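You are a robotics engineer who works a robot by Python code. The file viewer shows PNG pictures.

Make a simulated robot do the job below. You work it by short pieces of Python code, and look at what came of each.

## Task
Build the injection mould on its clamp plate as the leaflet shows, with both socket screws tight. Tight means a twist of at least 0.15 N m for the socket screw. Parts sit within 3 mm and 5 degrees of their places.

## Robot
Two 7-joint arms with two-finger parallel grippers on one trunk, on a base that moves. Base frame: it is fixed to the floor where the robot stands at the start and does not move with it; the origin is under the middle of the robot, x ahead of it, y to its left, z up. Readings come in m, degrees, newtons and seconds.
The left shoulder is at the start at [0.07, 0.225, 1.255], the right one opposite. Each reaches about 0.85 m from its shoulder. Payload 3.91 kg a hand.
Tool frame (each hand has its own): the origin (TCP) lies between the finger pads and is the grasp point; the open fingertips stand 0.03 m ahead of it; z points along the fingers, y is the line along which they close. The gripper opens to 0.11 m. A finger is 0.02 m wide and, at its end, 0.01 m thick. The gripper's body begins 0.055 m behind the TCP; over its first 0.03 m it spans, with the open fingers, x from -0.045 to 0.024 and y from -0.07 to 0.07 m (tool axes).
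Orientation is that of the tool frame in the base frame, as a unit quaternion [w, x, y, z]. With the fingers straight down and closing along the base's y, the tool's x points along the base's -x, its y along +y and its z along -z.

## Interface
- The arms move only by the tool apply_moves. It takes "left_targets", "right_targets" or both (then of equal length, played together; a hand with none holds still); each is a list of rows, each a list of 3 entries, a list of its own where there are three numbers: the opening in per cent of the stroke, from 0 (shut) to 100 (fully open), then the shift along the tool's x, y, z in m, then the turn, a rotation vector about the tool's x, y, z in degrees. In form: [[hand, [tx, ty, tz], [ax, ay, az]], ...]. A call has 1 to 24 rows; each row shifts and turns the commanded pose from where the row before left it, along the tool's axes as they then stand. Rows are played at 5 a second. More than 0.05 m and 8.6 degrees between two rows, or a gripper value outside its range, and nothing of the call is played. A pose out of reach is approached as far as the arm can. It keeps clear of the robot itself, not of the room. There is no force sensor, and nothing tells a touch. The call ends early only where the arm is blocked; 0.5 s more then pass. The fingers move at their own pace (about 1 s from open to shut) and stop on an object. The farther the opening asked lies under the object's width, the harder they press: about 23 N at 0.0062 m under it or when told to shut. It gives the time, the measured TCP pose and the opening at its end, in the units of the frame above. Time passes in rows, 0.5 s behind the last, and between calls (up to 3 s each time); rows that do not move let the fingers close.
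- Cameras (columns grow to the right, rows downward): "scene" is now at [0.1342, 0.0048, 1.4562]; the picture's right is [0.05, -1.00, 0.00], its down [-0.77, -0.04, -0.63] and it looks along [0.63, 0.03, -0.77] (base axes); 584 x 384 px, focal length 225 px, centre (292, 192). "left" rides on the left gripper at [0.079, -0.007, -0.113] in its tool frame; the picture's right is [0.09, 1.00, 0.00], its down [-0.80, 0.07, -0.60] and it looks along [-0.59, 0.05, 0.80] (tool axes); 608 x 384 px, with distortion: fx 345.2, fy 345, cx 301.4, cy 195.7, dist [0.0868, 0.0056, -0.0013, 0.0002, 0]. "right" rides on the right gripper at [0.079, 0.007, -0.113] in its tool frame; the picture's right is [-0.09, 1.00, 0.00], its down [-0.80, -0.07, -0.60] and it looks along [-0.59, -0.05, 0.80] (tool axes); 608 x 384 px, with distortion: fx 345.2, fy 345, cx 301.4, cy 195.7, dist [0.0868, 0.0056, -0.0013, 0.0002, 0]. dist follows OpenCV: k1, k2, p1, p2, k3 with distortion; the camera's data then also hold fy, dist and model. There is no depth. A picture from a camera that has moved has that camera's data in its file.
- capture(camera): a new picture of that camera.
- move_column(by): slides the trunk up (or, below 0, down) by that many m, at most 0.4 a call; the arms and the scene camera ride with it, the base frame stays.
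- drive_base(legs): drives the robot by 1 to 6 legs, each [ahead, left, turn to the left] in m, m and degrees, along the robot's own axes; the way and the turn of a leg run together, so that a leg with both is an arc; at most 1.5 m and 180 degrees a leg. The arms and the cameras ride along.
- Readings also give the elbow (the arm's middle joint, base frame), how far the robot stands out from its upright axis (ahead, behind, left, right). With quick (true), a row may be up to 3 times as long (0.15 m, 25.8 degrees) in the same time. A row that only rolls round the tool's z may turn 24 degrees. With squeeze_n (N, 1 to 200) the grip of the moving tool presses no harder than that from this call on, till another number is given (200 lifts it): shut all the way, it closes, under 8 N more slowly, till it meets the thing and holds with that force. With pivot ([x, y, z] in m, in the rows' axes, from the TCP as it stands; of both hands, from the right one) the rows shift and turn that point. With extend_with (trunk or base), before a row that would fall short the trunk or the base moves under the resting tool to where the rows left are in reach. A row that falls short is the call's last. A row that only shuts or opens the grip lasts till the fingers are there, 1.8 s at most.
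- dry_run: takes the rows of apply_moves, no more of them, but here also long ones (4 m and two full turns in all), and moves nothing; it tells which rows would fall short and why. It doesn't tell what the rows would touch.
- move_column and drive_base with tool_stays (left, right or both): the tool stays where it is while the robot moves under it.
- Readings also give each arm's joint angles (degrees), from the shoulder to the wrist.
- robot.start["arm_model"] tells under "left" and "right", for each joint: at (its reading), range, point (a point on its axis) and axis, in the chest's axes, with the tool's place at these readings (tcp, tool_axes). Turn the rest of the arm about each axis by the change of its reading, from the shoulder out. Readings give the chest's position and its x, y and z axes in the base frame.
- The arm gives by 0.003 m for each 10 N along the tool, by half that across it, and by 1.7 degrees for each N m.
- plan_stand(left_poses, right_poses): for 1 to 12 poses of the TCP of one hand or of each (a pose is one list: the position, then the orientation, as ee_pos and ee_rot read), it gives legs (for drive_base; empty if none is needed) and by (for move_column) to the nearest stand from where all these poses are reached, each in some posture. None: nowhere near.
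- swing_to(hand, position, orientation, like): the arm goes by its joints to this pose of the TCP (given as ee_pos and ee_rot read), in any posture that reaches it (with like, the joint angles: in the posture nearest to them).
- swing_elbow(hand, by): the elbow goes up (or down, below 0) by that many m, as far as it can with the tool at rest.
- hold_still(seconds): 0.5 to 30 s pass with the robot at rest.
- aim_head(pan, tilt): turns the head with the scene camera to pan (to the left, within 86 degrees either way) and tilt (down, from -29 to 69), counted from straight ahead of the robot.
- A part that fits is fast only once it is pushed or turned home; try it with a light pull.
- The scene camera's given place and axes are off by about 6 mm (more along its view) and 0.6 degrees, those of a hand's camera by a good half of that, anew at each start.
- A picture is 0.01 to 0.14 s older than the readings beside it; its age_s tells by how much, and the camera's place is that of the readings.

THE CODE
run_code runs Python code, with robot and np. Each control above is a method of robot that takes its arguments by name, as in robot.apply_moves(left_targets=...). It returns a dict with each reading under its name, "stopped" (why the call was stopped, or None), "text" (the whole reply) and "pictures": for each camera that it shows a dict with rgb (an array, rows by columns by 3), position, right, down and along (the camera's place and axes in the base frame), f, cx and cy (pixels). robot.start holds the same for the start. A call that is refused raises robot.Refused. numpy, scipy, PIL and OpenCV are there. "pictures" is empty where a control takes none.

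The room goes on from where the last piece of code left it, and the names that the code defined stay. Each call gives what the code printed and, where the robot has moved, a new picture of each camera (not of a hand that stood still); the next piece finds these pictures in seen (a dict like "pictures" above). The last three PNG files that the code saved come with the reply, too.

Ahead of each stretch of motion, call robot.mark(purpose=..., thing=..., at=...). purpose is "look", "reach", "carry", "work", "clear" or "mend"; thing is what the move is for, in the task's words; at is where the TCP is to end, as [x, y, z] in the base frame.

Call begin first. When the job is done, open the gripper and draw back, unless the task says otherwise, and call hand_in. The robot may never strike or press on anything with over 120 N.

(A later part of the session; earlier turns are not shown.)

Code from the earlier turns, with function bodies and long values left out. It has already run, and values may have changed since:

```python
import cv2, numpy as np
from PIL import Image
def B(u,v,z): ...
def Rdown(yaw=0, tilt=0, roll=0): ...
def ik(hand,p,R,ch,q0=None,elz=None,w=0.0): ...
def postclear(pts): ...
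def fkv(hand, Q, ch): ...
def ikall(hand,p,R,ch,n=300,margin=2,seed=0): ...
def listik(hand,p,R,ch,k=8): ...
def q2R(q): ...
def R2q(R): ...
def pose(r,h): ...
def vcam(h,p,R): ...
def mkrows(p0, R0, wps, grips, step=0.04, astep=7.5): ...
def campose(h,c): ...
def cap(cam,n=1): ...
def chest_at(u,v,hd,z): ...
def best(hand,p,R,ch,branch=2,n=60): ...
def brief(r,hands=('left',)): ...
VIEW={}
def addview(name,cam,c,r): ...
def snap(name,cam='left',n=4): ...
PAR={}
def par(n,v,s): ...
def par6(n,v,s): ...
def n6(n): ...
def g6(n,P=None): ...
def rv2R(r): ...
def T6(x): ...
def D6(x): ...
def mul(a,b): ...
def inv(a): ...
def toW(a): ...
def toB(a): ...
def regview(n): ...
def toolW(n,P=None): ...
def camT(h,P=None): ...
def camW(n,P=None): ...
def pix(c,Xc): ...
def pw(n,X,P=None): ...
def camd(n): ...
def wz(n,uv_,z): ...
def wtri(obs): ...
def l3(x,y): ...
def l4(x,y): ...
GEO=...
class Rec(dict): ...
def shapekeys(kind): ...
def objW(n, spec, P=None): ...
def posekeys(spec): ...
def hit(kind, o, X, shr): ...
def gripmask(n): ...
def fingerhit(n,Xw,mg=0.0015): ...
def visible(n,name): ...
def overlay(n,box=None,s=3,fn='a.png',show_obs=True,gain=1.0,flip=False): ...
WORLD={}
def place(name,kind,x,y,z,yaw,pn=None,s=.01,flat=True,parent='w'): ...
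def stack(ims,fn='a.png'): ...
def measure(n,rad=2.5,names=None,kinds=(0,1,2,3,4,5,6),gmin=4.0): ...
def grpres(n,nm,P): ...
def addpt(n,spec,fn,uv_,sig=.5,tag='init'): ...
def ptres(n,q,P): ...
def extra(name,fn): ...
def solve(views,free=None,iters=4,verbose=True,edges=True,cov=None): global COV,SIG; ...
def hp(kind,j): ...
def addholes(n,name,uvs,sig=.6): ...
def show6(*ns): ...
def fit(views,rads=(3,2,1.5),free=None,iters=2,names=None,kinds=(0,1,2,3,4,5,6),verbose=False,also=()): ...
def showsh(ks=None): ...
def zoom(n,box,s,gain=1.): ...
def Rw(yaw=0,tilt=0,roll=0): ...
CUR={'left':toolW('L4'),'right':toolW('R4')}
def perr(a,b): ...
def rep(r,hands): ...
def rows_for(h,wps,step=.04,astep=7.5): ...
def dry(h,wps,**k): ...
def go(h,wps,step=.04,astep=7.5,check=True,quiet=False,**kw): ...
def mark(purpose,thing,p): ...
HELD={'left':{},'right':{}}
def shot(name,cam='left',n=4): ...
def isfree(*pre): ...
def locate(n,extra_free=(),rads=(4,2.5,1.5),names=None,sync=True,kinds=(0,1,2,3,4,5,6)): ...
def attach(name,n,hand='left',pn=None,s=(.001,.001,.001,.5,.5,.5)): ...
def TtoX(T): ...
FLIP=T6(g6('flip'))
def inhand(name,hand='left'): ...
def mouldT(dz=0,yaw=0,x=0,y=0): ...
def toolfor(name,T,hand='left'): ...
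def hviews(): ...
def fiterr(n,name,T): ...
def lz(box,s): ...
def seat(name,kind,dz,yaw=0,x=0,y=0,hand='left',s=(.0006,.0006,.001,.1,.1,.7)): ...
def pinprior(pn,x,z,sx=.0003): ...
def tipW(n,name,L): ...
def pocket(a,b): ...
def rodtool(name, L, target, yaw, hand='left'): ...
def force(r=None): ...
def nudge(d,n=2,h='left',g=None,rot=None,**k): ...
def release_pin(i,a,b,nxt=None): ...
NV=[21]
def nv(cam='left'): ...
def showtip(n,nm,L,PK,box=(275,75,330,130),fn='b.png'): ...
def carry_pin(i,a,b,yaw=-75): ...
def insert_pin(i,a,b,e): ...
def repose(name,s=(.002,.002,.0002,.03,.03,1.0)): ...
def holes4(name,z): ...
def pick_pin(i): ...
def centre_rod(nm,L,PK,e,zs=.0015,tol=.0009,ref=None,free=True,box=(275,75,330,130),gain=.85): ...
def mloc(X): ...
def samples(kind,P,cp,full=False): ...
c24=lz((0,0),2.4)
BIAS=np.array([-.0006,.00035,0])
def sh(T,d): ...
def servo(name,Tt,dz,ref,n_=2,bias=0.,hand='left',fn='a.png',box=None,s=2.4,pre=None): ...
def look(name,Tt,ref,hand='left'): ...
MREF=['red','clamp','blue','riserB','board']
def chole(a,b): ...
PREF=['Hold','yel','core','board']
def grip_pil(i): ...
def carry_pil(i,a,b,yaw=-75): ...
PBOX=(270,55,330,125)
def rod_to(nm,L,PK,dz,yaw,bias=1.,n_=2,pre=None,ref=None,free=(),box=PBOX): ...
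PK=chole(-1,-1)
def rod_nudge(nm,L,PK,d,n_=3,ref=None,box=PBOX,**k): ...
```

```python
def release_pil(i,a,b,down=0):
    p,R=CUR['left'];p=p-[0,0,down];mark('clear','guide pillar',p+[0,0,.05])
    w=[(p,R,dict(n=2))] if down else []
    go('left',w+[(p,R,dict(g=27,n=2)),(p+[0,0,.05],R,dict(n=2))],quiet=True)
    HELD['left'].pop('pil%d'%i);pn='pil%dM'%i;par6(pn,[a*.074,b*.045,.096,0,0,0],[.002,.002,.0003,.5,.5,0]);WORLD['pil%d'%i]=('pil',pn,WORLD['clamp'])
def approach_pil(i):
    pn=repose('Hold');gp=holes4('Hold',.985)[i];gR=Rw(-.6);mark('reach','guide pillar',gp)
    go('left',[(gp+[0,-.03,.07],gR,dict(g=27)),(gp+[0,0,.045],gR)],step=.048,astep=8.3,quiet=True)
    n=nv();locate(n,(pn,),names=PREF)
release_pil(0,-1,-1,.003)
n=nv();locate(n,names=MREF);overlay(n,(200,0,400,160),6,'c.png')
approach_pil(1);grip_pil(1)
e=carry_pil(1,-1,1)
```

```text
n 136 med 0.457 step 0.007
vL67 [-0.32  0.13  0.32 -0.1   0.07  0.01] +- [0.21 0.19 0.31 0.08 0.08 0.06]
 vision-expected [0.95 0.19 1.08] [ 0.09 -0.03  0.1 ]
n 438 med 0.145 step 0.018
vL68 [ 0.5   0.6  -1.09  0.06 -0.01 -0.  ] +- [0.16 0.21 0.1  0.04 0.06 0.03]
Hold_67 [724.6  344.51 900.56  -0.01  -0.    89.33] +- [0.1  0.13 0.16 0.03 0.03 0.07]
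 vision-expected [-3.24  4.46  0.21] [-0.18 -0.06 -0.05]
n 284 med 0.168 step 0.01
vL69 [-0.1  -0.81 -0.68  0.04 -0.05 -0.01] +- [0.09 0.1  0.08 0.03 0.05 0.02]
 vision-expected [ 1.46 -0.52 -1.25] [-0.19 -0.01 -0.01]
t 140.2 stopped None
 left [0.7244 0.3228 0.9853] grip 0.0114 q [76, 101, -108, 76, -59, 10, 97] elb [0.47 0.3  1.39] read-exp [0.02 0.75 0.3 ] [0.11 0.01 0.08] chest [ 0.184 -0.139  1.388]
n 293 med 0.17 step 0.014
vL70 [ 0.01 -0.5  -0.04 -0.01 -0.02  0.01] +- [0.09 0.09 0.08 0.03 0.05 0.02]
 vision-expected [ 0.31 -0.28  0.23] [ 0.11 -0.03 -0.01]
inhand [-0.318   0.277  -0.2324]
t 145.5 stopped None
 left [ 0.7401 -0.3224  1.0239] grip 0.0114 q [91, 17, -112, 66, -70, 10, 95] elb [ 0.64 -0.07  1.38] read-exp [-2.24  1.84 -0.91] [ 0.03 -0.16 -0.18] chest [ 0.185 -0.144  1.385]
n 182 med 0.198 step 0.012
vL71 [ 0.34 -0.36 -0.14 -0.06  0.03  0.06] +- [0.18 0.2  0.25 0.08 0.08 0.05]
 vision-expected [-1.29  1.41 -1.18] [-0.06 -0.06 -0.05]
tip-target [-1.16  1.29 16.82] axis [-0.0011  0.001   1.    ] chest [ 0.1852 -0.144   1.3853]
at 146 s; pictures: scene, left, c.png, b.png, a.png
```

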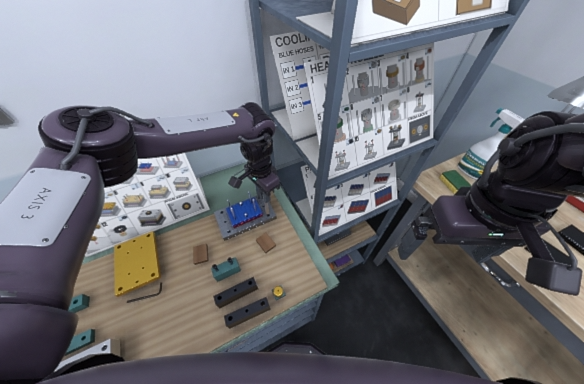

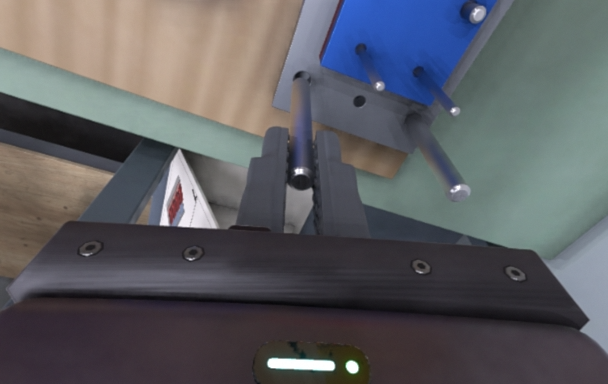

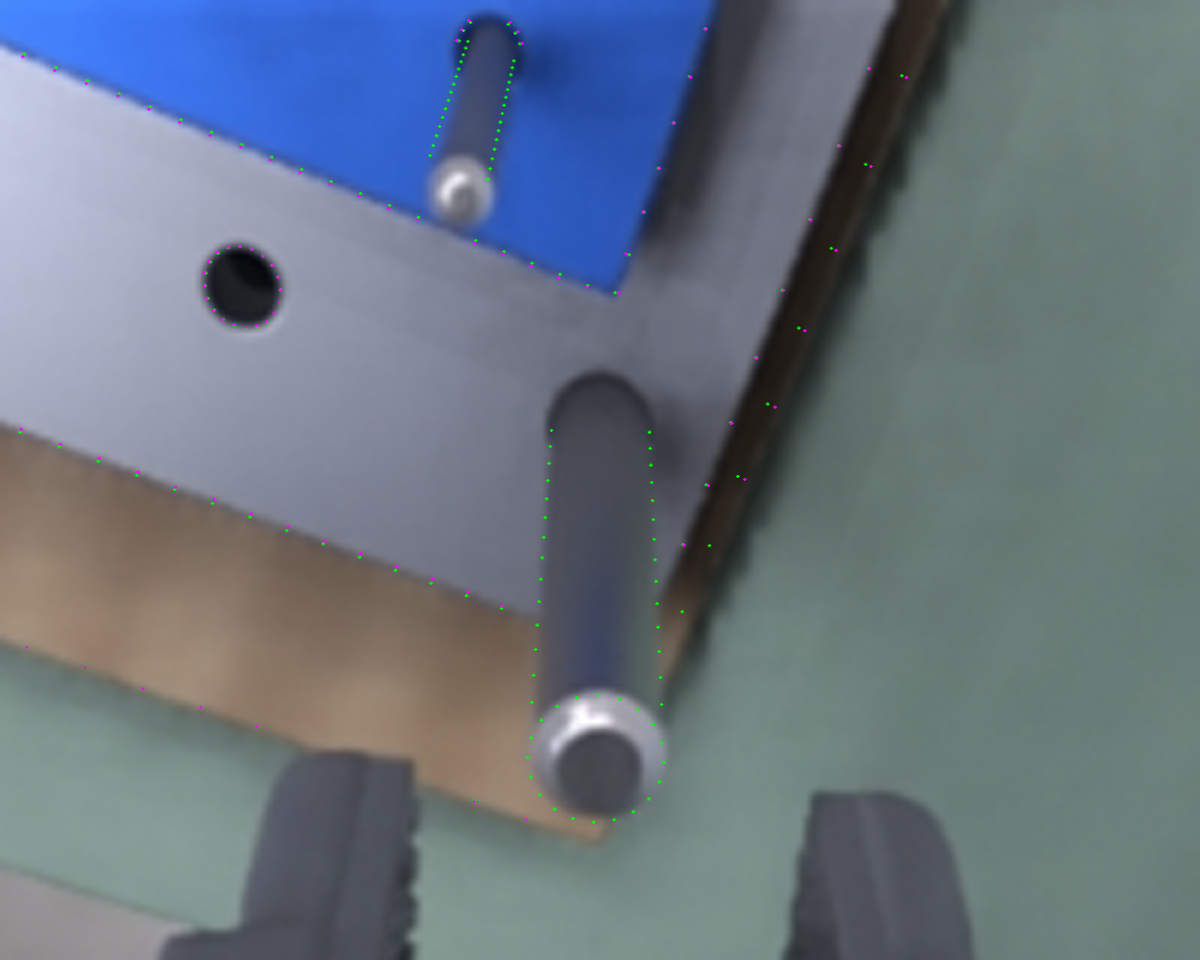

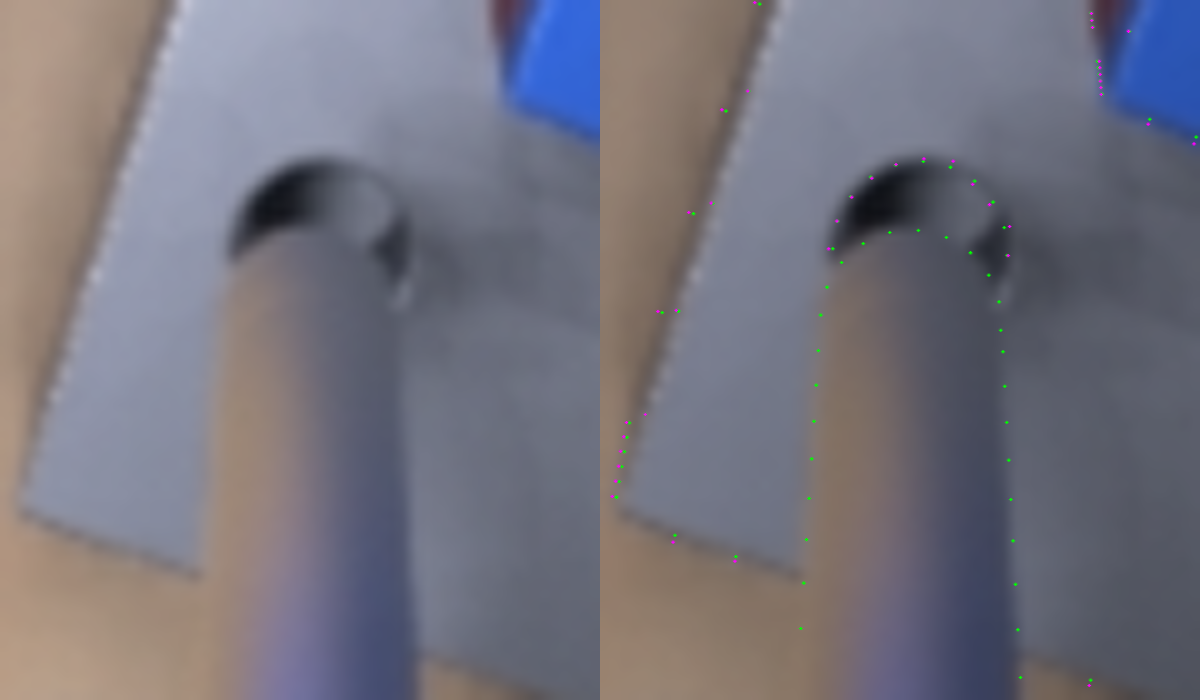

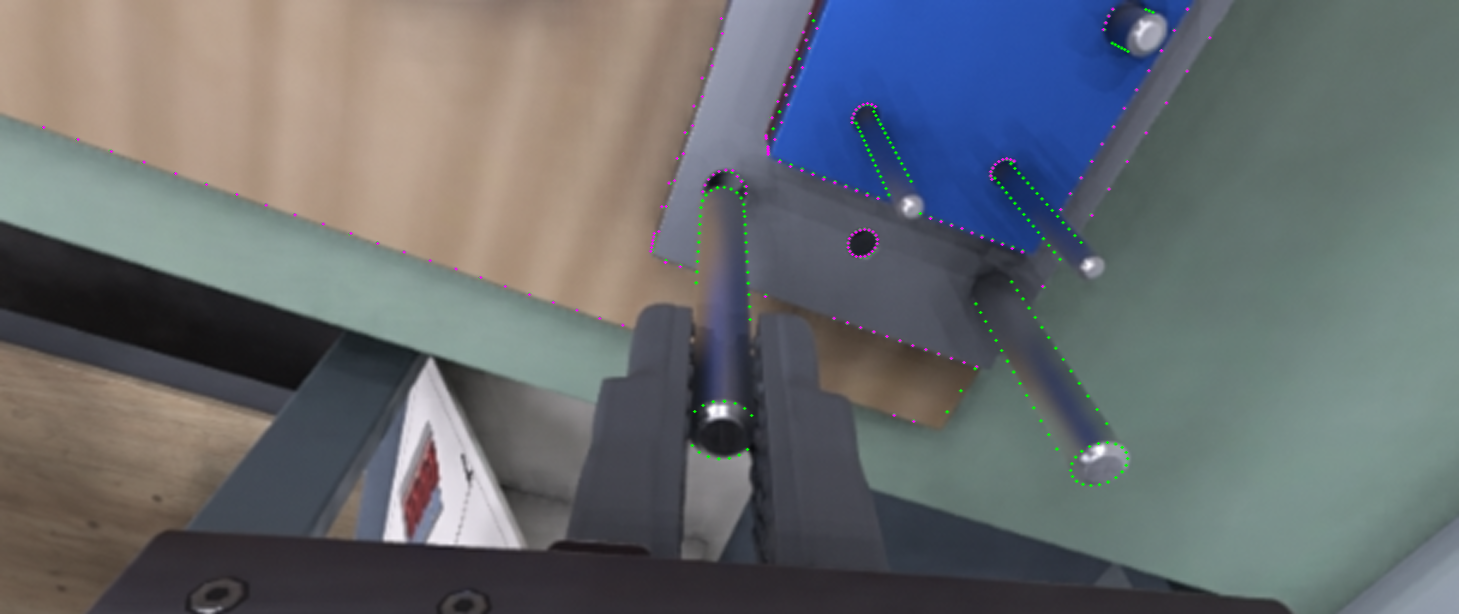

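```python
def insert_pil(i,a,b,yaw=-75):
    nm='pil%d'%i;PK=chole(a,b);PAR[nm+'H.4']=.15
    e=rod_to(nm,.114,PK,.003,yaw,bias=.6,pre=.005)
    if np.hypot(e[0],e[1])>.0014: e=rod_nudge(nm,.114,PK,[-e[0]*.85,-e[1]*.85,0],2)
    e=rod_nudge(nm,.114,PK,[-e[0]*.8+BIAS[0]*.6,-e[1]*.8+BIAS[1]*.6,-e[2]-.006],4)
    if e[2]>-.0035: print('NOT IN');return e
    mark('work','guide pillar',CUR['left'][0]-[0,0,.018+e[2]])
    e=rod_nudge(nm,.114,PK,[-e[0]*.5,-e[1]*.5,-e[2]-.0215],4);return e
e=insert_pil(1,-1,1)
```

```text
n 179 med 0.168 step 0.008
vL72 [-0.28 -0.86 -0.59 -0.06  0.03 -0.02] +- [0.16 0.18 0.23 0.08 0.08 0.05]
 vision-expected [ 1.41  0.57 -0.03] [ 0.11 -0.07  0.06]
tip-target [1.18 0.99 2.97] axis [-0.0012 -0.0019  1.    ] chest [ 0.1851 -0.1441  1.3853]
n 181 med 0.178 step 0.009
vL73 [ 0.36  0.29 -0.55 -0.01 -0.   -0.03] +- [0.16 0.18 0.24 0.08 0.08 0.05]
 vision-expected [-0.86 -0.49  0.63] [ 0.03  0.04 -0.07]
tip-target [-0.76 -0.28  3.6 ] axis [-0.0004 -0.0023  1.    ] chest [ 0.185  -0.1441  1.3853]
n 171 med 0.184 step 0.001
vL74 [-0.4   0.18 -0.13 -0.01  0.02 -0.  ] +- [0.15 0.17 0.23 0.08 0.08 0.05]
 vision-expected [ 0.15 -0.29 -0.73] [ 0.02 -0.17  0.01]
tip-target [-0.03 -0.1  -6.73] axis [-0.0033 -0.0027  1.    ] chest [ 0.1844 -0.1433  1.3865]
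n 172 med 0.194 step 0.008
vL75 [ 0.   -0.22  0.68 -0.05  0.02  0.03] +- [0.13 0.16 0.21 0.08 0.07 0.05]
 vision-expected [-0.25  0.01  3.69] [-0.01 -0.16  0.11]
tip-target [  0.04  -0.05 -17.81] axis [-0.006  -0.0026  1.    ] chest [ 0.1837 -0.1438  1.3883]
at 150 s; pictures: scene, left, b.png
```

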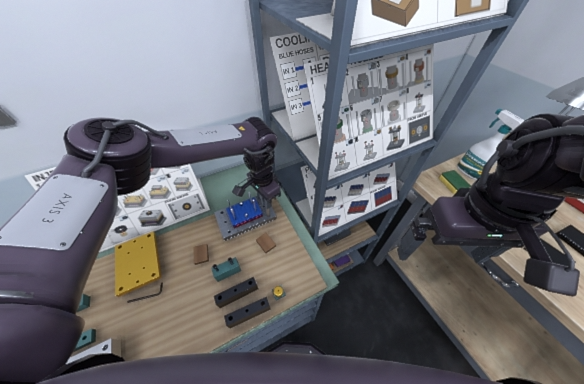

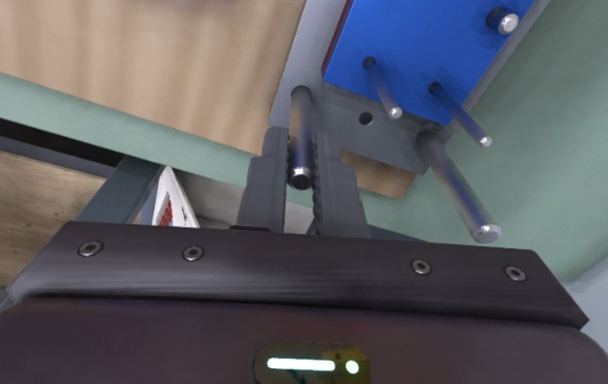

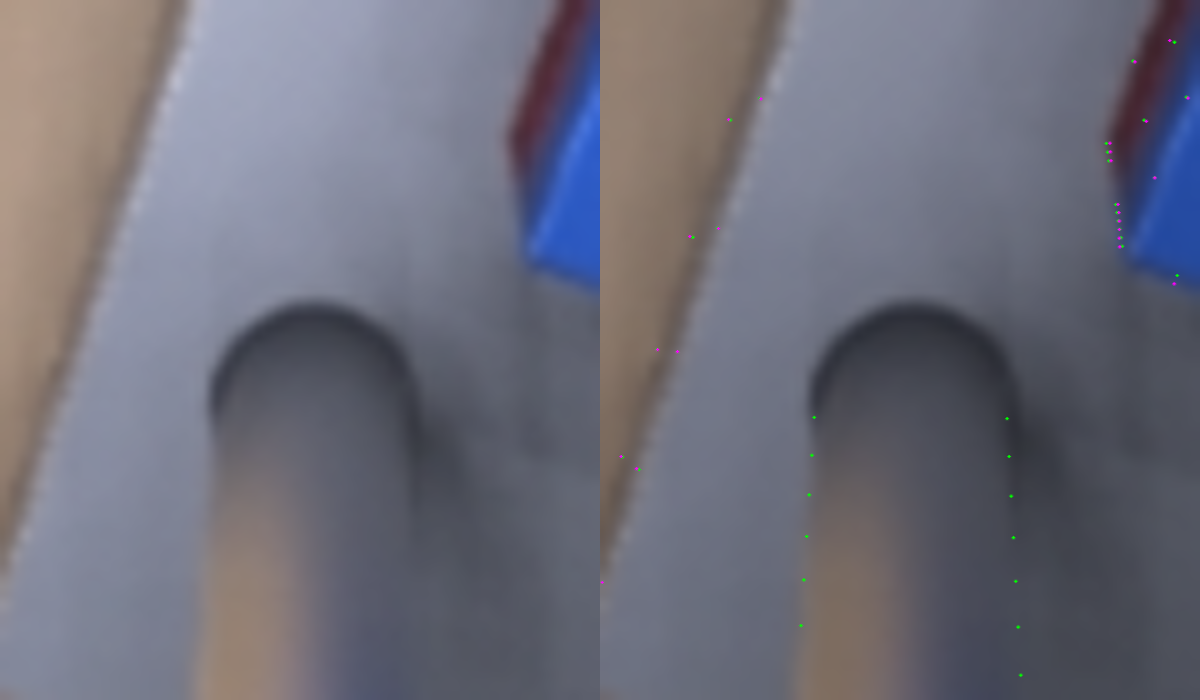

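```python
release_pil(1,-1,1)
approach_pil(2);grip_pil(2)
e=carry_pil(2,1,-1)
e=insert_pil(2,1,-1)
```

```text
n 353 med 0.162 step 0.006
vL76 [ 0.56 -0.35 -0.35 -0.03 -0.02  0.03] +- [0.2  0.25 0.13 0.06 0.07 0.04]
Hold_75 [724.59 344.61 900.56  -0.01  -0.    89.31] +- [0.12 0.14 0.16 0.03 0.03 0.07]
 vision-expected [ 1.22  1.2  -4.97] [-0.24  0.37 -0.02]
n 290 med 0.146 step 0.006
vL77 [ 0.44  0.17  0.8   0.07 -0.08  0.02] +- [0.11 0.11 0.11 0.04 0.07 0.03]
 vision-expected [-0.27 -0.08  1.47] [ 0.21  0.26 -0.04]
t 158.5 stopped None
 left [0.7237 0.3668 0.9856] grip 0.0112 q [76, 99, -111, 67, -58, 15, 91] elb [0.48 0.29 1.39] read-exp [-1.13 -0.27  0.6 ] [ 0.01 -0.11  0.08] chest [ 0.184 -0.139  1.388]
n 274 med 0.177 step 0.003
vL78 [-0.09  0.1  -0.3  -0.01 -0.04 -0.07] +- [0.1  0.1  0.11 0.04 0.07 0.03]
 vision-expected [ 0.26 -0.55  0.32] [-0.04 -0.15 -0.05]
inhand [-0.2662  0.5518 -0.3161]
t 162.9 stopped None
 left [ 0.8323 -0.177   1.0264] grip 0.0112 q [90, 37, -110, 65, -71, 8, 75] elb [0.65 0.04 1.38] read-exp [-0.98 -0.15  1.43] [-0.13 -0.19  0.31] chest [ 0.186 -0.143  1.388]
n 406 med 0.16 step 0.005
vL79 [ 0.36 -0.3  -0.41  0.03 -0.05 -0.04] +- [0.15 0.14 0.22 0.06 0.06 0.03]
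 vision-expected [-0.67 -0.52  0.74] [-0.09 -0.24  0.28]
tip-target [-0.19 -0.71 18.74] axis [-0.0041  0.0016  1.    ] chest [ 0.186  -0.1432  1.3883]
n 371 med 0.166 step 0.007
vL80 [0.18 0.07 0.23 0.06 0.01 0.01] +- [0.13 0.14 0.22 0.07 0.06 0.03]
 vision-expected [ 0.99  0.29 -1.  ] [ 0.28  0.35 -0.29]
tip-target [-0.08  1.06  2.  ] axis [ 0.0062 -0.005   1.    ] chest [ 0.186  -0.1433  1.3883]
n 356 med 0.188 step 0.011
vL81 [-0.16 -0.04  1.    0.05  0.03 -0.04] +- [0.12 0.13 0.21 0.07 0.06 0.03]
 vision-expected [ 0.69 -0.62 -0.12] [-0.07 -0.09  0.03]
tip-target [ 0.5  -0.34 -6.12] axis [ 0.0046 -0.0037  1.    ] chest [ 0.1857 -0.1432  1.3883]
n 334 med 0.216 step 0.006
vL82 [ 0.1   0.38  0.89  0.07 -0.01 -0.04] +- [0.11 0.12 0.2  0.07 0.06 0.03]
 vision-expected [ 0.26 -0.53  3.99] [ 0.09 -0.05  0.06]
tip-target [  0.61  -0.52 -17.51] axis [ 0.0037 -0.0053  1.    ] chest [ 0.1831 -0.1415  1.3879]
at 166 s; pictures: scene, left, a.png, b.png
```

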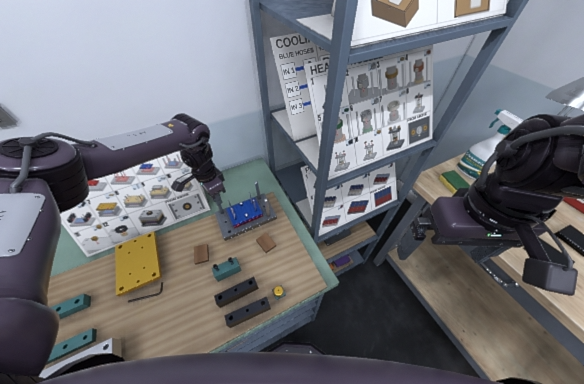

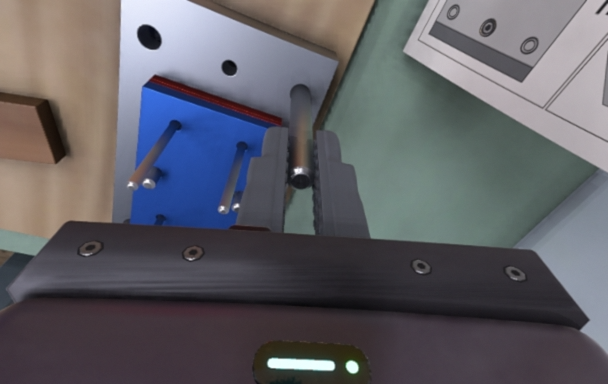

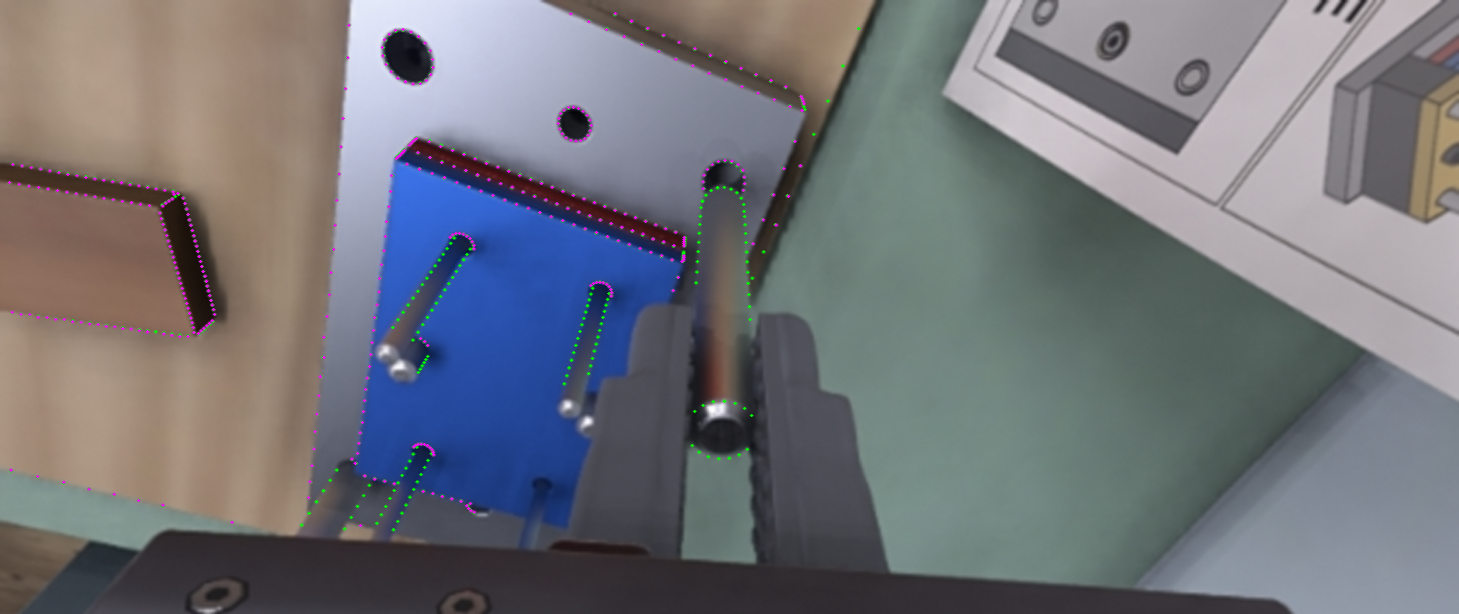

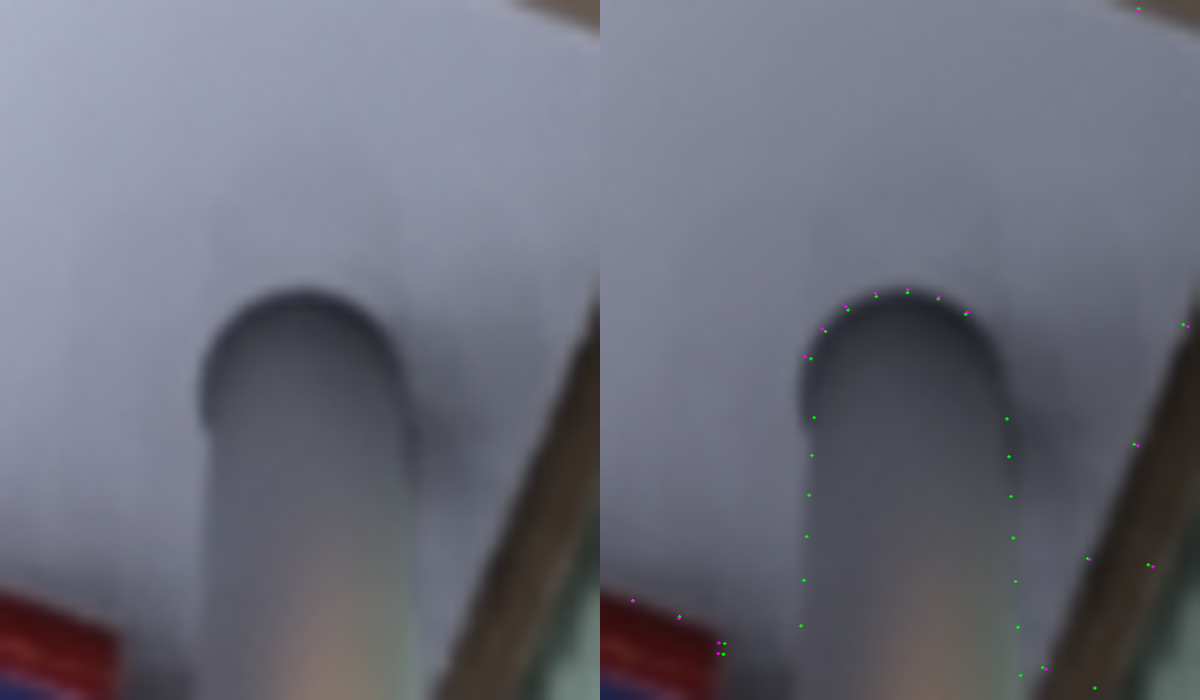

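```python
release_pil(2,1,-1)
approach_pil(3);grip_pil(3)
Image.fromarray(zoom('L%d'%(NV[0]-2),(150,30,500,240),4,1.1)).save('c.png')
e=carry_pil(3,1,1)
e=insert_pil(3,1,1)
```

```text
n 343 med 0.215 step 0.039
vL83 [ 0.22 -0.12 -0.41 -0.07 -0.    0.07] +- [0.25 0.22 0.24 0.06 0.07 0.06]
Hold_82 [724.64 344.39 900.54  -0.01  -0.    89.41] +- [0.16 0.16 0.17 0.03 0.03 0.08]
 vision-expected [ 0.67 -0.57 -7.94] [-0.2  -0.03  0.14]
n 262 med 0.186 step 0.02
vL84 [ 0.04  0.19 -0.07 -0.02 -0.    0.04] +- [0.14 0.13 0.17 0.07 0.07 0.04]
 vision-expected [-1.15  0.15  1.47] [-0.19 -0.05  0.1 ]
t 174.5 stopped None
 left [0.7247 0.4126 0.9855] grip 0.0115 q [78, 96, -117, 55, -57, 23, 85] elb [0.49 0.29 1.38] read-exp [-0.61  0.7   0.5 ] [-0.23 -0.01  0.08] chest [ 0.184 -0.139  1.386]
n 244 med 0.219 step 0.004
vL85 [-0.06 -0.52 -0.7   0.05 -0.04  0.02] +- [0.14 0.13 0.13 0.06 0.08 0.04]
 vision-expected [-0.26  0.49 -0.9 ] [-0.19 -0.05  0.11]
inhand [ 0.2679 -0.4919  0.9029]
t 179.1 stopped None
 left [ 0.74   -0.1772  1.0211] grip 0.0114 q [89, 45, -106, 90, -73, -1, 89] elb [0.65 0.08 1.37] read-exp [-3.11 -1.46 -2.61] [ 0.26  0.38 -0.34] chest [ 0.186 -0.142  1.383]
n 379 med 0.145 step 0.003
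vL86 [ 0.55  0.34 -0.24  0.03  0.01  0.05] +- [0.2  0.18 0.18 0.08 0.07 0.04]
 vision-expected [-2.34 -1.62 -2.74] [ 0.34  0.34 -0.26]
tip-target [-3.01 -0.95 15.26] axis [ 0.0059 -0.0059  1.    ] chest [ 0.186  -0.1419  1.3828]
n 334 med 0.148 step 0.003
vL87 [ 0.22 -0.21  0.73 -0.03  0.05 -0.02] +- [0.2  0.17 0.18 0.08 0.07 0.04]
 vision-expected [-0.78  1.74 -0.02] [ 0.22 -0.01 -0.29]
tip-target [-1.11  2.38  2.98] axis [-0.0002 -0.0039  1.    ] chest [ 0.1858 -0.1418  1.3828]
n 334 med 0.147 step 0.003
vL88 [-0.24  0.38  0.77 -0.03  0.09 -0.01] +- [0.2  0.17 0.19 0.08 0.07 0.04]
 vision-expected [ 0.82  1.21 -0.14] [0.08 0.09 0.01]
tip-target [0.48 1.73 2.85] axis [ 0.0013 -0.0053  1.    ] chest [ 0.1859 -0.1417  1.3828]
n 334 med 0.136 step 0.006
vL89 [ 0.59 -0.46  0.42 -0.04  0.03  0.01] +- [0.19 0.16 0.18 0.08 0.07 0.04]
 vision-expected [ 0.02 -0.78 -0.87] [ 0.02 -0.14 -0.02]
tip-target [ 0.04 -0.18 -6.87] axis [-0.0012 -0.0056  1.    ] chest [ 0.1861 -0.1418  1.3828]
n 339 med 0.155 step 0.001
vL90 [ 0.38  0.41 -0.56  0.02  0.08  0.02] +- [0.16 0.14 0.17 0.08 0.07 0.04]
 vision-expected [-0.36 -0.34  4.19] [-0.2  -0.24  0.07]
tip-target [  0.14  -0.83 -17.31] axis [-0.0054 -0.0021  1.    ] chest [ 0.1837 -0.1419  1.3841]
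at 183 s; pictures: scene, left, c.png, a.png, b.png
```

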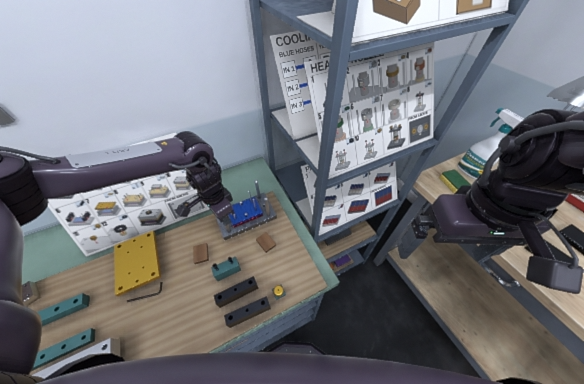

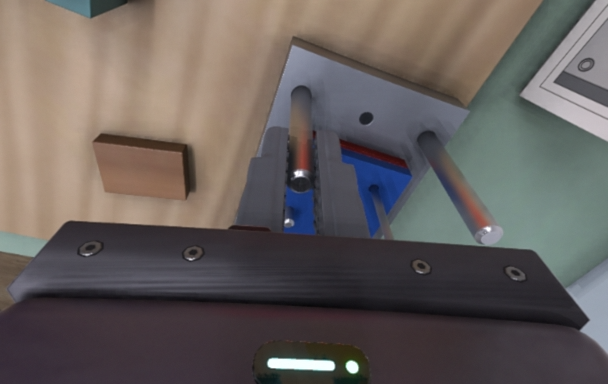

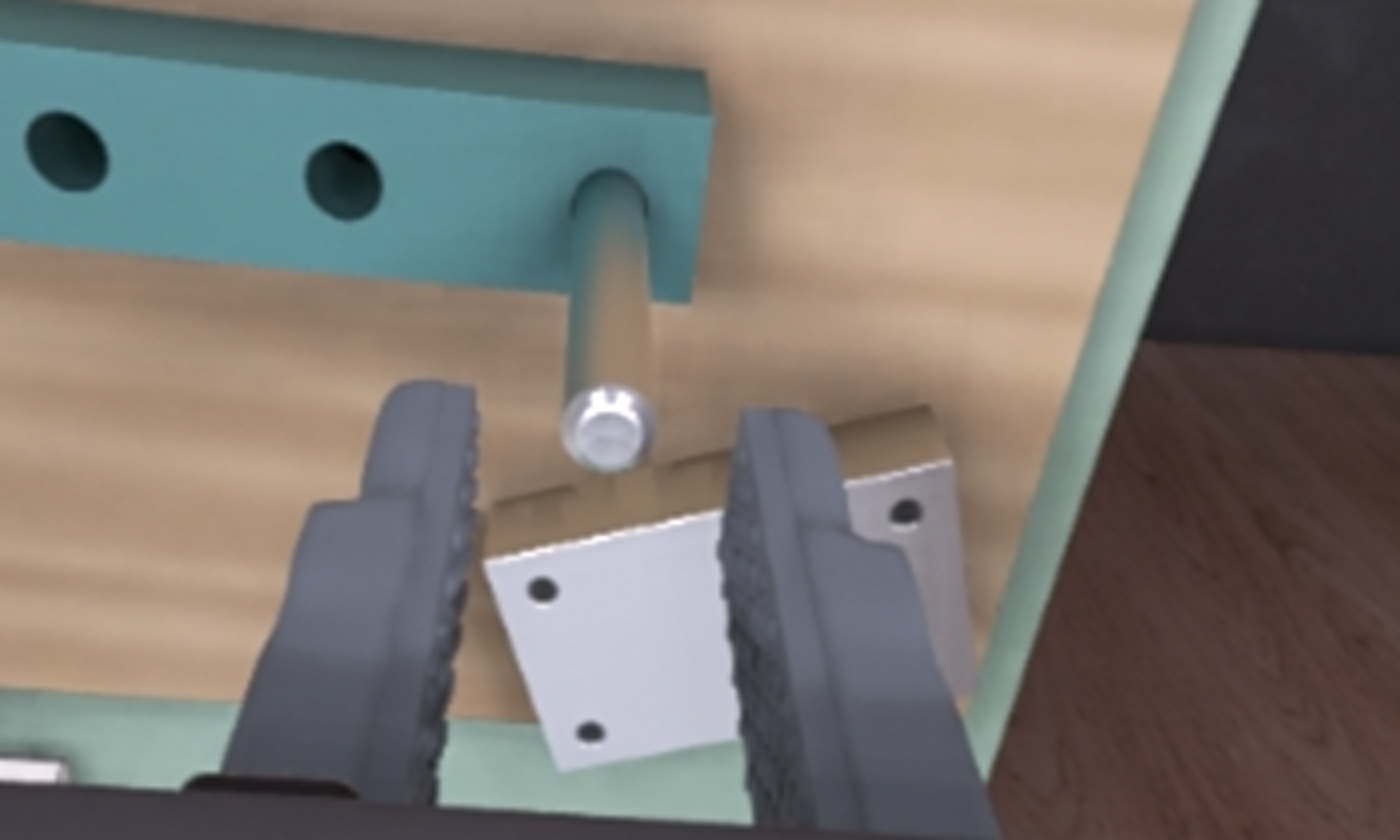

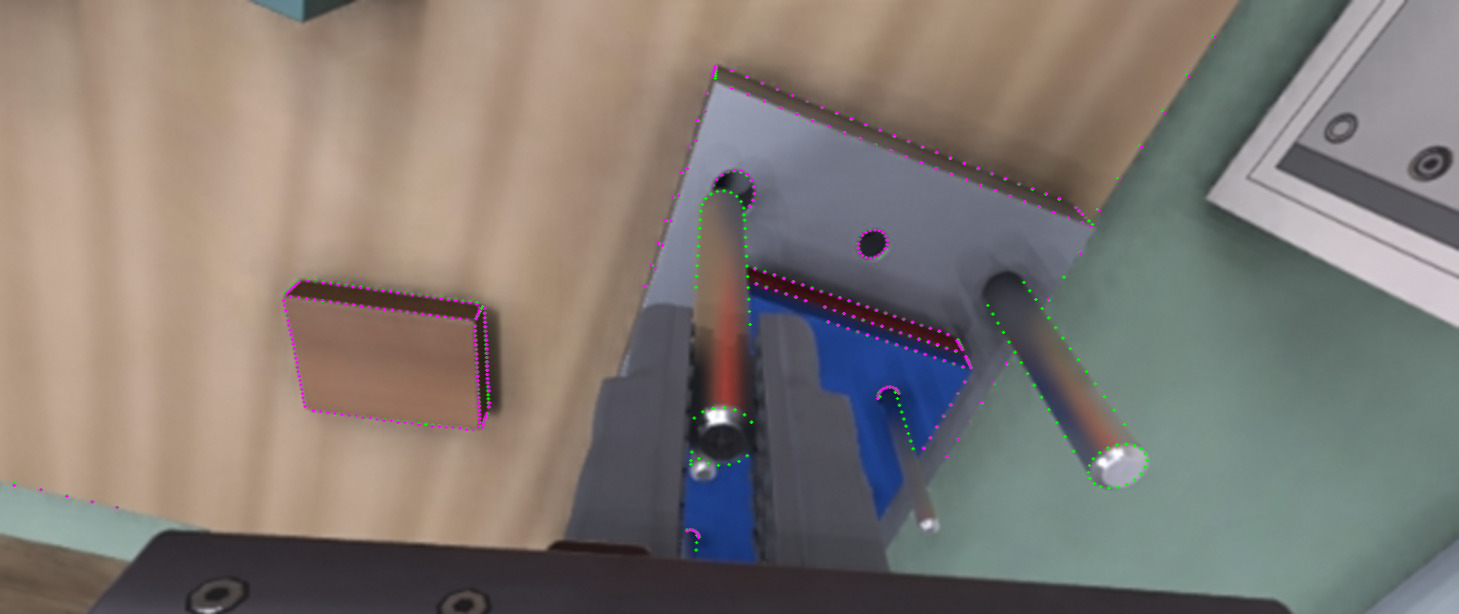

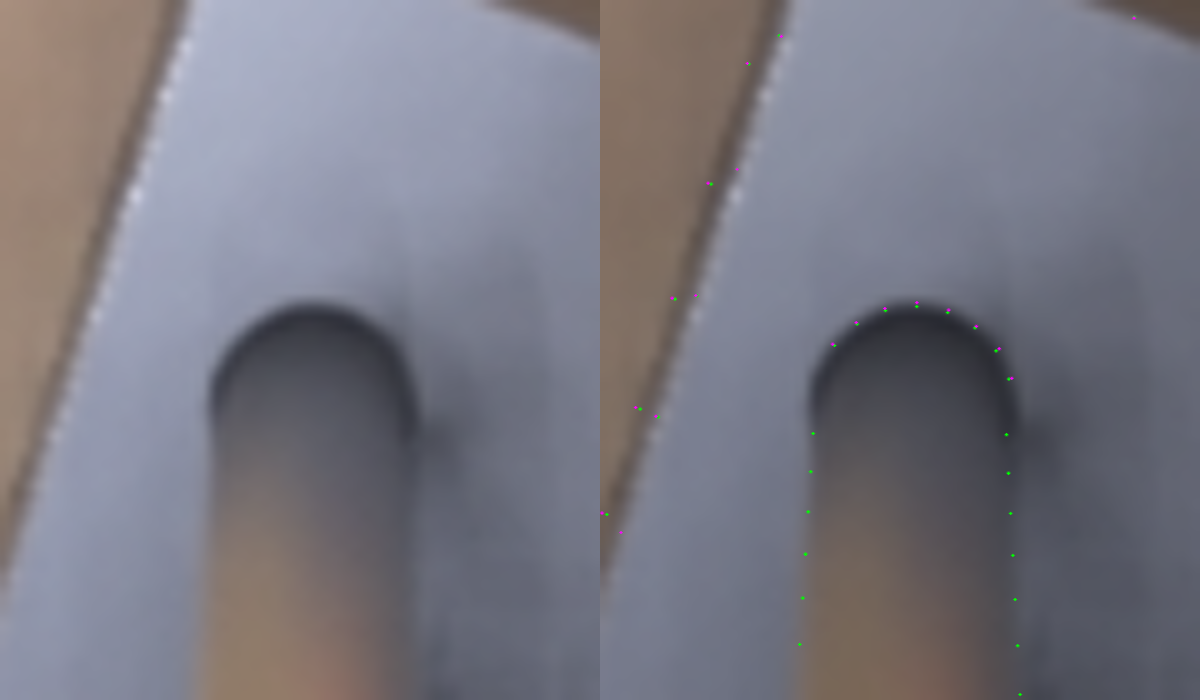

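```python
release_pil(3,1,1)
s1=g6('sp10');gp=np.array([s1[0],s1[1],s1[2]+.014]);gR=Rw(s1[5]-90)
for yw in(0,-180):
    dry('left',[(gp+[.02,0,.09],gR),(gp,gR),(gp+[0,0,.085],gR),(np.array([.68,-.26,1.06]),Rw(yw*.7-27)),(np.array([.787,-.324,1.065]),Rw(yw-.4)),(np.array([.787,-.324,.95]),Rw(yw-.4))],step=.5,astep=90)
mark('reach','spacer block',gp)
go('left',[(gp+[.04,0,.095],gR,dict(g=42)),(gp+[0,0,.045],gR)],step=.048,astep=8.3)
n=nv();locate(n,names=['sp0','sp1','riserB','board']);overlay(n,s=2.4,gain=1.3);print(n)
```

```text
6 rows: every row is in reach
6 rows: every row is in reach
t 187.2 stopped None
 left [ 0.5409 -0.1396  0.9686] grip 0.0462 q [78, 51, -111, 124, -67, -24, 99] elb [0.63 0.11 1.34] read-exp [ 1.09 -3.04 -6.59] [-0.24 -0.09  0.34] chest [ 0.184 -0.142  1.388]
n 217 med 0.303 step 0.012
vL91 [ 0.65  0.46  0.43 -0.1  -0.14 -0.07] +- [0.09 0.09 0.13 0.08 0.08 0.04]
 vision-expected [ 1.53 -2.53 -5.81] [-0.37 -0.2   0.22]
L91
at 187 s; pictures: scene, left, a.png
```

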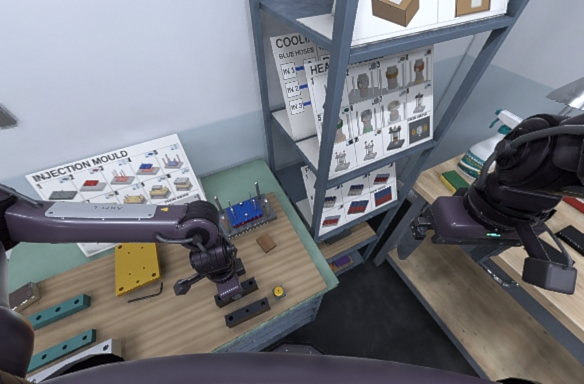

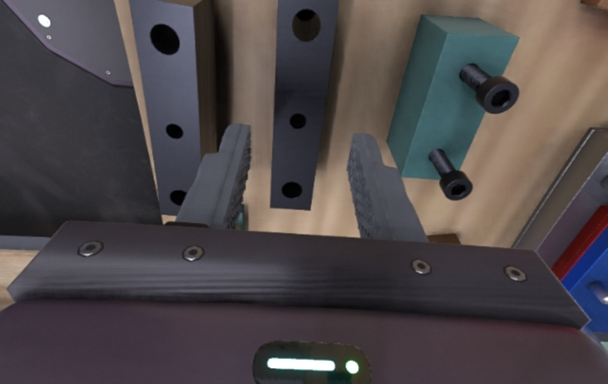

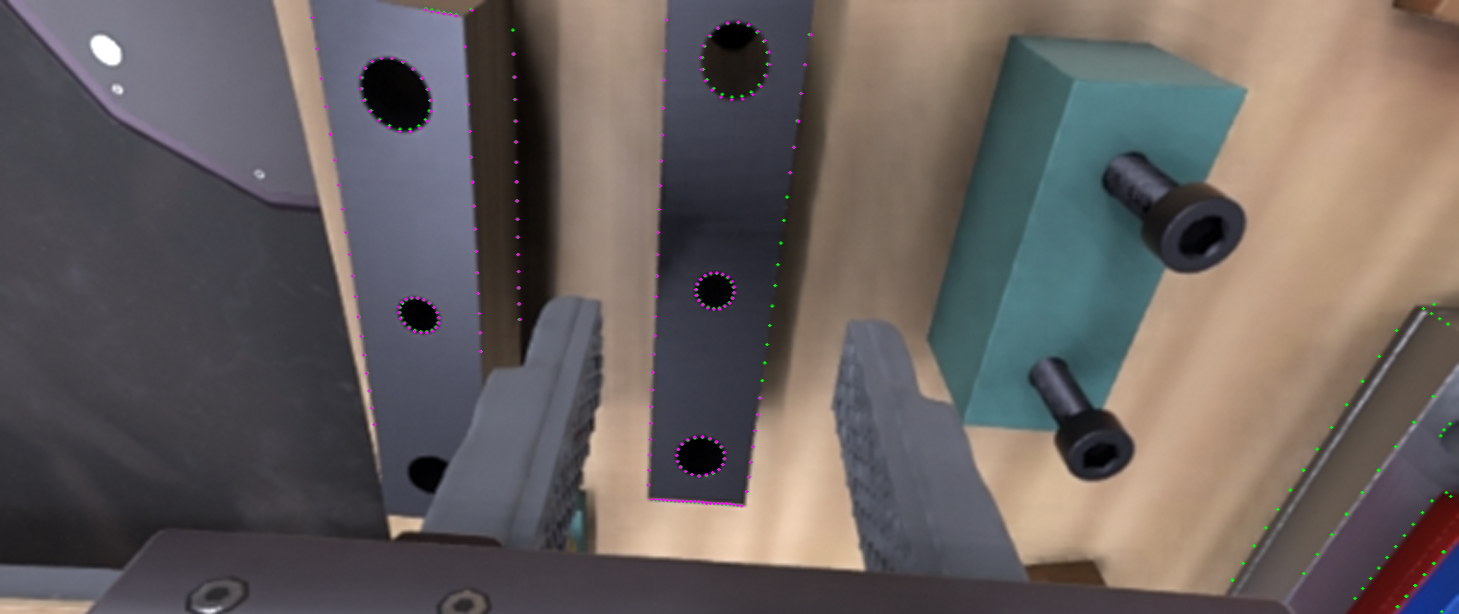

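```python
par('tL',.077,.003);par('tW',.032,.002);par('tT',.044,.003)
GEO['shold']=lambda P:[('box',P['tL'],P['tW'],P['tT'])]
a=wz('L91',[c24(1074,80),c24(1246,89),c24(965,425)],.9);
for z in(.905,.915,.925): a=wz('L91',[c24(1074,80),c24(1246,89),c24(965,425)],z);print(z,a[:,:2].ravel())
print(wz('L91',[c24(1010,36),c24(1152,44),c24(929,340)],.8712))
go('left',[(gp+[0,0,.002],gR,dict(n=3))],quiet=True)
n=nv();locate(n,names=['sp0','sp1','riserB','board'])
go('left',[(gp,gR,dict(n=1)),(gp,gR,dict(g=0))])
def attach2(name,n,hand='left',s=(.002,.0003,.002,.5,.5,.3)):
    attach(name,n,hand,s=s);x=g6(name+'H');x[1]=0;x[3:5]=0;x[5]=90*round(x[5]/90);par6(name+'H',x,s)
n=nv();locate(n,names=['sp0','board']);attach2('sp1',n);VIEW[n]['objs'].update(HELD['left'])
locate(n,('sp1H',),names=['sp0','sp1','board'],rads=(3,2,1.5));overlay(n,s=2.4,gain=1.3)
```

```text
0.905 [ 0.6077 -0.0932  0.6411 -0.0936  0.6077 -0.1747]
0.915 [ 0.6037 -0.0913  0.6353 -0.0916  0.6037 -0.1683]
0.925 [ 0.5997 -0.0894  0.6294 -0.0897  0.5997 -0.1618]
[[ 0.6037 -0.0916  0.8712]
 [ 0.6359 -0.0918  0.8712]
 [ 0.6035 -0.1682  0.8712]]
n 231 med 0.303 step 0.021
vL92 [ 0.22 -0.05 -0.08 -0.02 -0.03 -0.04] +- [0.05 0.05 0.14 0.08 0.09 0.04]
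 vision-expected [-0.74  1.51  0.75] [ 0.19  0.29 -0.04]
t 189.8 stopped None
 left [ 0.5402 -0.1367  0.9318] grip 0.0256 q [74, 49, -115, 119, -61, -26, 94] elb [0.63 0.11 1.32] read-exp [ 0.39 -0.1   1.61] [-0.01  0.16  0.09] chest [ 0.183 -0.142  1.385]
n 136 med 0.158 step 0.004
vL93 [ 0.48 -0.42 -0.48 -0.06 -0.04  0.  ] +- [0.1  0.11 0.22 0.08 0.09 0.07]
 vision-expected [ 0.54 -0.37  1.21] [0.02 0.11 0.1 ]
n 223 med 0.23 step 0.021
vL93 [ 0.48 -0.42 -0.48 -0.06 -0.04  0.  ] +- [0.1  0.11 0.22 0.08 0.09 0.07]
sp1H [ -0.31  -0.02 -15.02   0.08   0.5   89.94] +- [0.11 0.06 0.28 0.49 0.31 0.09]
 vision-expected [ 0.54 -0.37  1.21] [0.02 0.11 0.1 ]
at 190 s; pictures: scene, left, a.png
```

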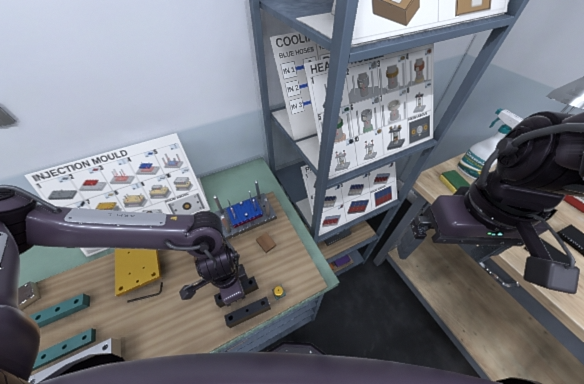

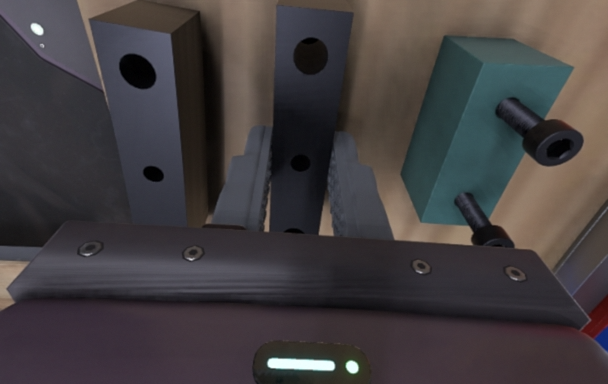

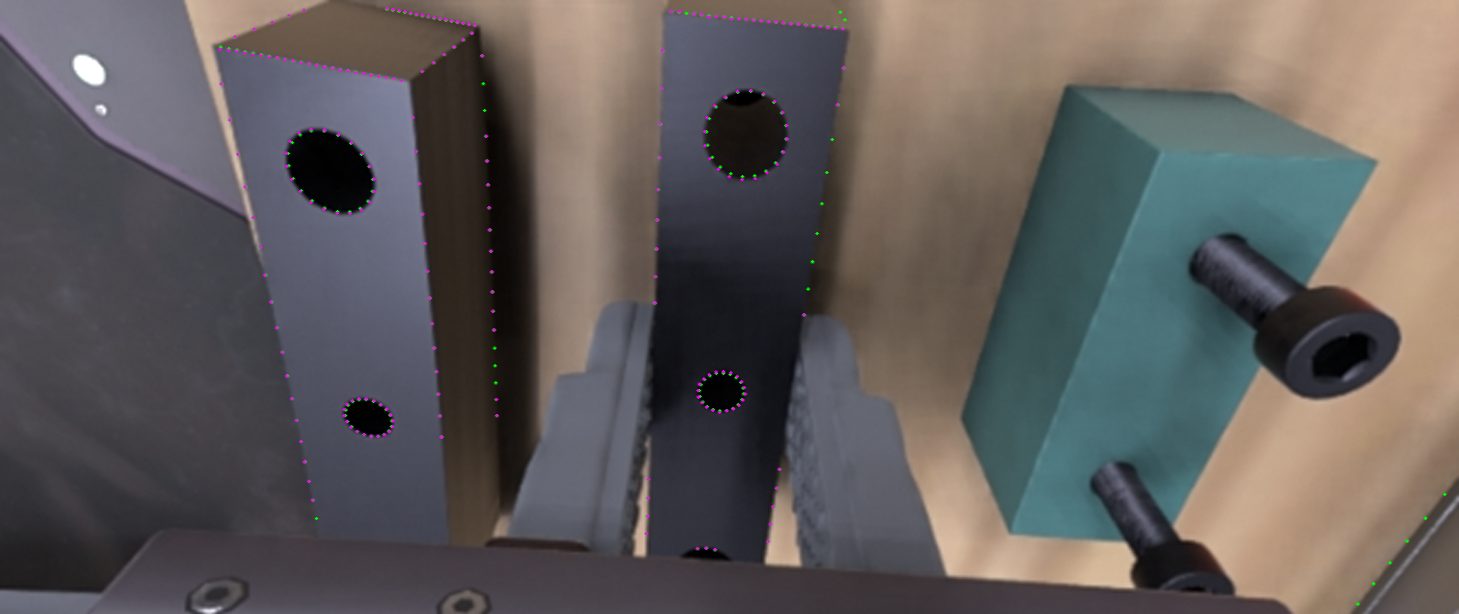

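```python
place('shold','shold',.6197,-.130,.915,90,s=.002)
for k in('L91','L92','L93','L46','L47','L48','R0','R3'): VIEW[k]['objs']['shold']=WORLD['shold']
fit(['L91','L92','L93','L46','L47','L48','R0','R3'],(3,1.5),isfree('shold0','tL','tW','tT'),names=['shold']);show6('shold0');showsh(['tL','tW','tT'])
def flatprior(name,n,hand='left'):
    Rr=inv(FLIP)[1]@toolW(n)[1].T;x=g6(name+'H');t=TtoX((np.zeros(3),Rr));x[3]=0;x[4]=t[4];print('tilt from grasp',np.round(t[3:5],2))
    par6(name+'H',x,[.002,.0002,.002,.12,.15,.2])
flatprior('sp1','L93')
MREF=['red','clamp','blue','riserB','board','shold']
Ts=mouldT(.045,0,-.074,0)
def besttarget(name,Tt,yaw,hand='left'):
    c=[mul(Tt,T6([0,0,0,0,0,a])) for a in(0,180)]
    return min(c,key=lambda T:np.linalg.norm(toolfor(name,T,hand)[1]-Rw(yaw)))
Ts=besttarget('sp1',Ts,-180);Tf=toolfor('sp1',Ts);print(Tf[0])
p,R=CUR['left'];mark('carry','spacer block',Tf[0])
go('left',[(p+[0,0,.03],R,dict(n=2)),(p+[.01,-.02,.095],R),(np.array([.69,-.27,1.068]),Rw(-150)),(Tf[0]+[0,0,.112],Tf[1],dict(n=3))],step=.045,astep=8.3)
n=look('sp1',Ts,MREF);overlay(n,s=2.4,gain=1.2)
```

```text
n 3620 med 0.216 step 0.02
shold0 [ 618.83 -129.48  915.58    0.     -0.     89.29] +- [0.04 0.03 0.06 0.03 0.03 0.07]
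{'tL': 76.79, 'tW': 31.8, 'tT': 44.29}
tilt from grasp [ 0.11 -0.02]
[ 0.7869 -0.3243  0.9526]
t 194.2 stopped None
 left [ 0.7836 -0.3235  1.0644] grip 0.0256 q [100, 13, -124, 59, -66, 24, -12] elb [ 0.63 -0.08  1.42] read-exp [-3.28  0.84 -0.22] [ 0.01 -0.41  0.04] chest [ 0.185 -0.143  1.382]
n 297 med 0.211 step 0.003
vL94 [ 1.23 -1.12  0.13 -0.09 -0.09  0.01] +- [0.19 0.2  0.22 0.06 0.06 0.04]
sp1H [  0.    -0.02 -15.62   0.     0.01  90.  ] +- [0.06 0.05 0.19 0.12 0.14 0.08]
 vision-expected [-1.58 -0.11  0.07] [-0.08 -0.49  0.04]
sp1 part-target mm/deg [ -1.76  -0.13 111.47] [-0.08 -0.52  0.09]
chest [ 0.1854 -0.1427  1.3819]
at 194 s; pictures: scene, left, a.png
```

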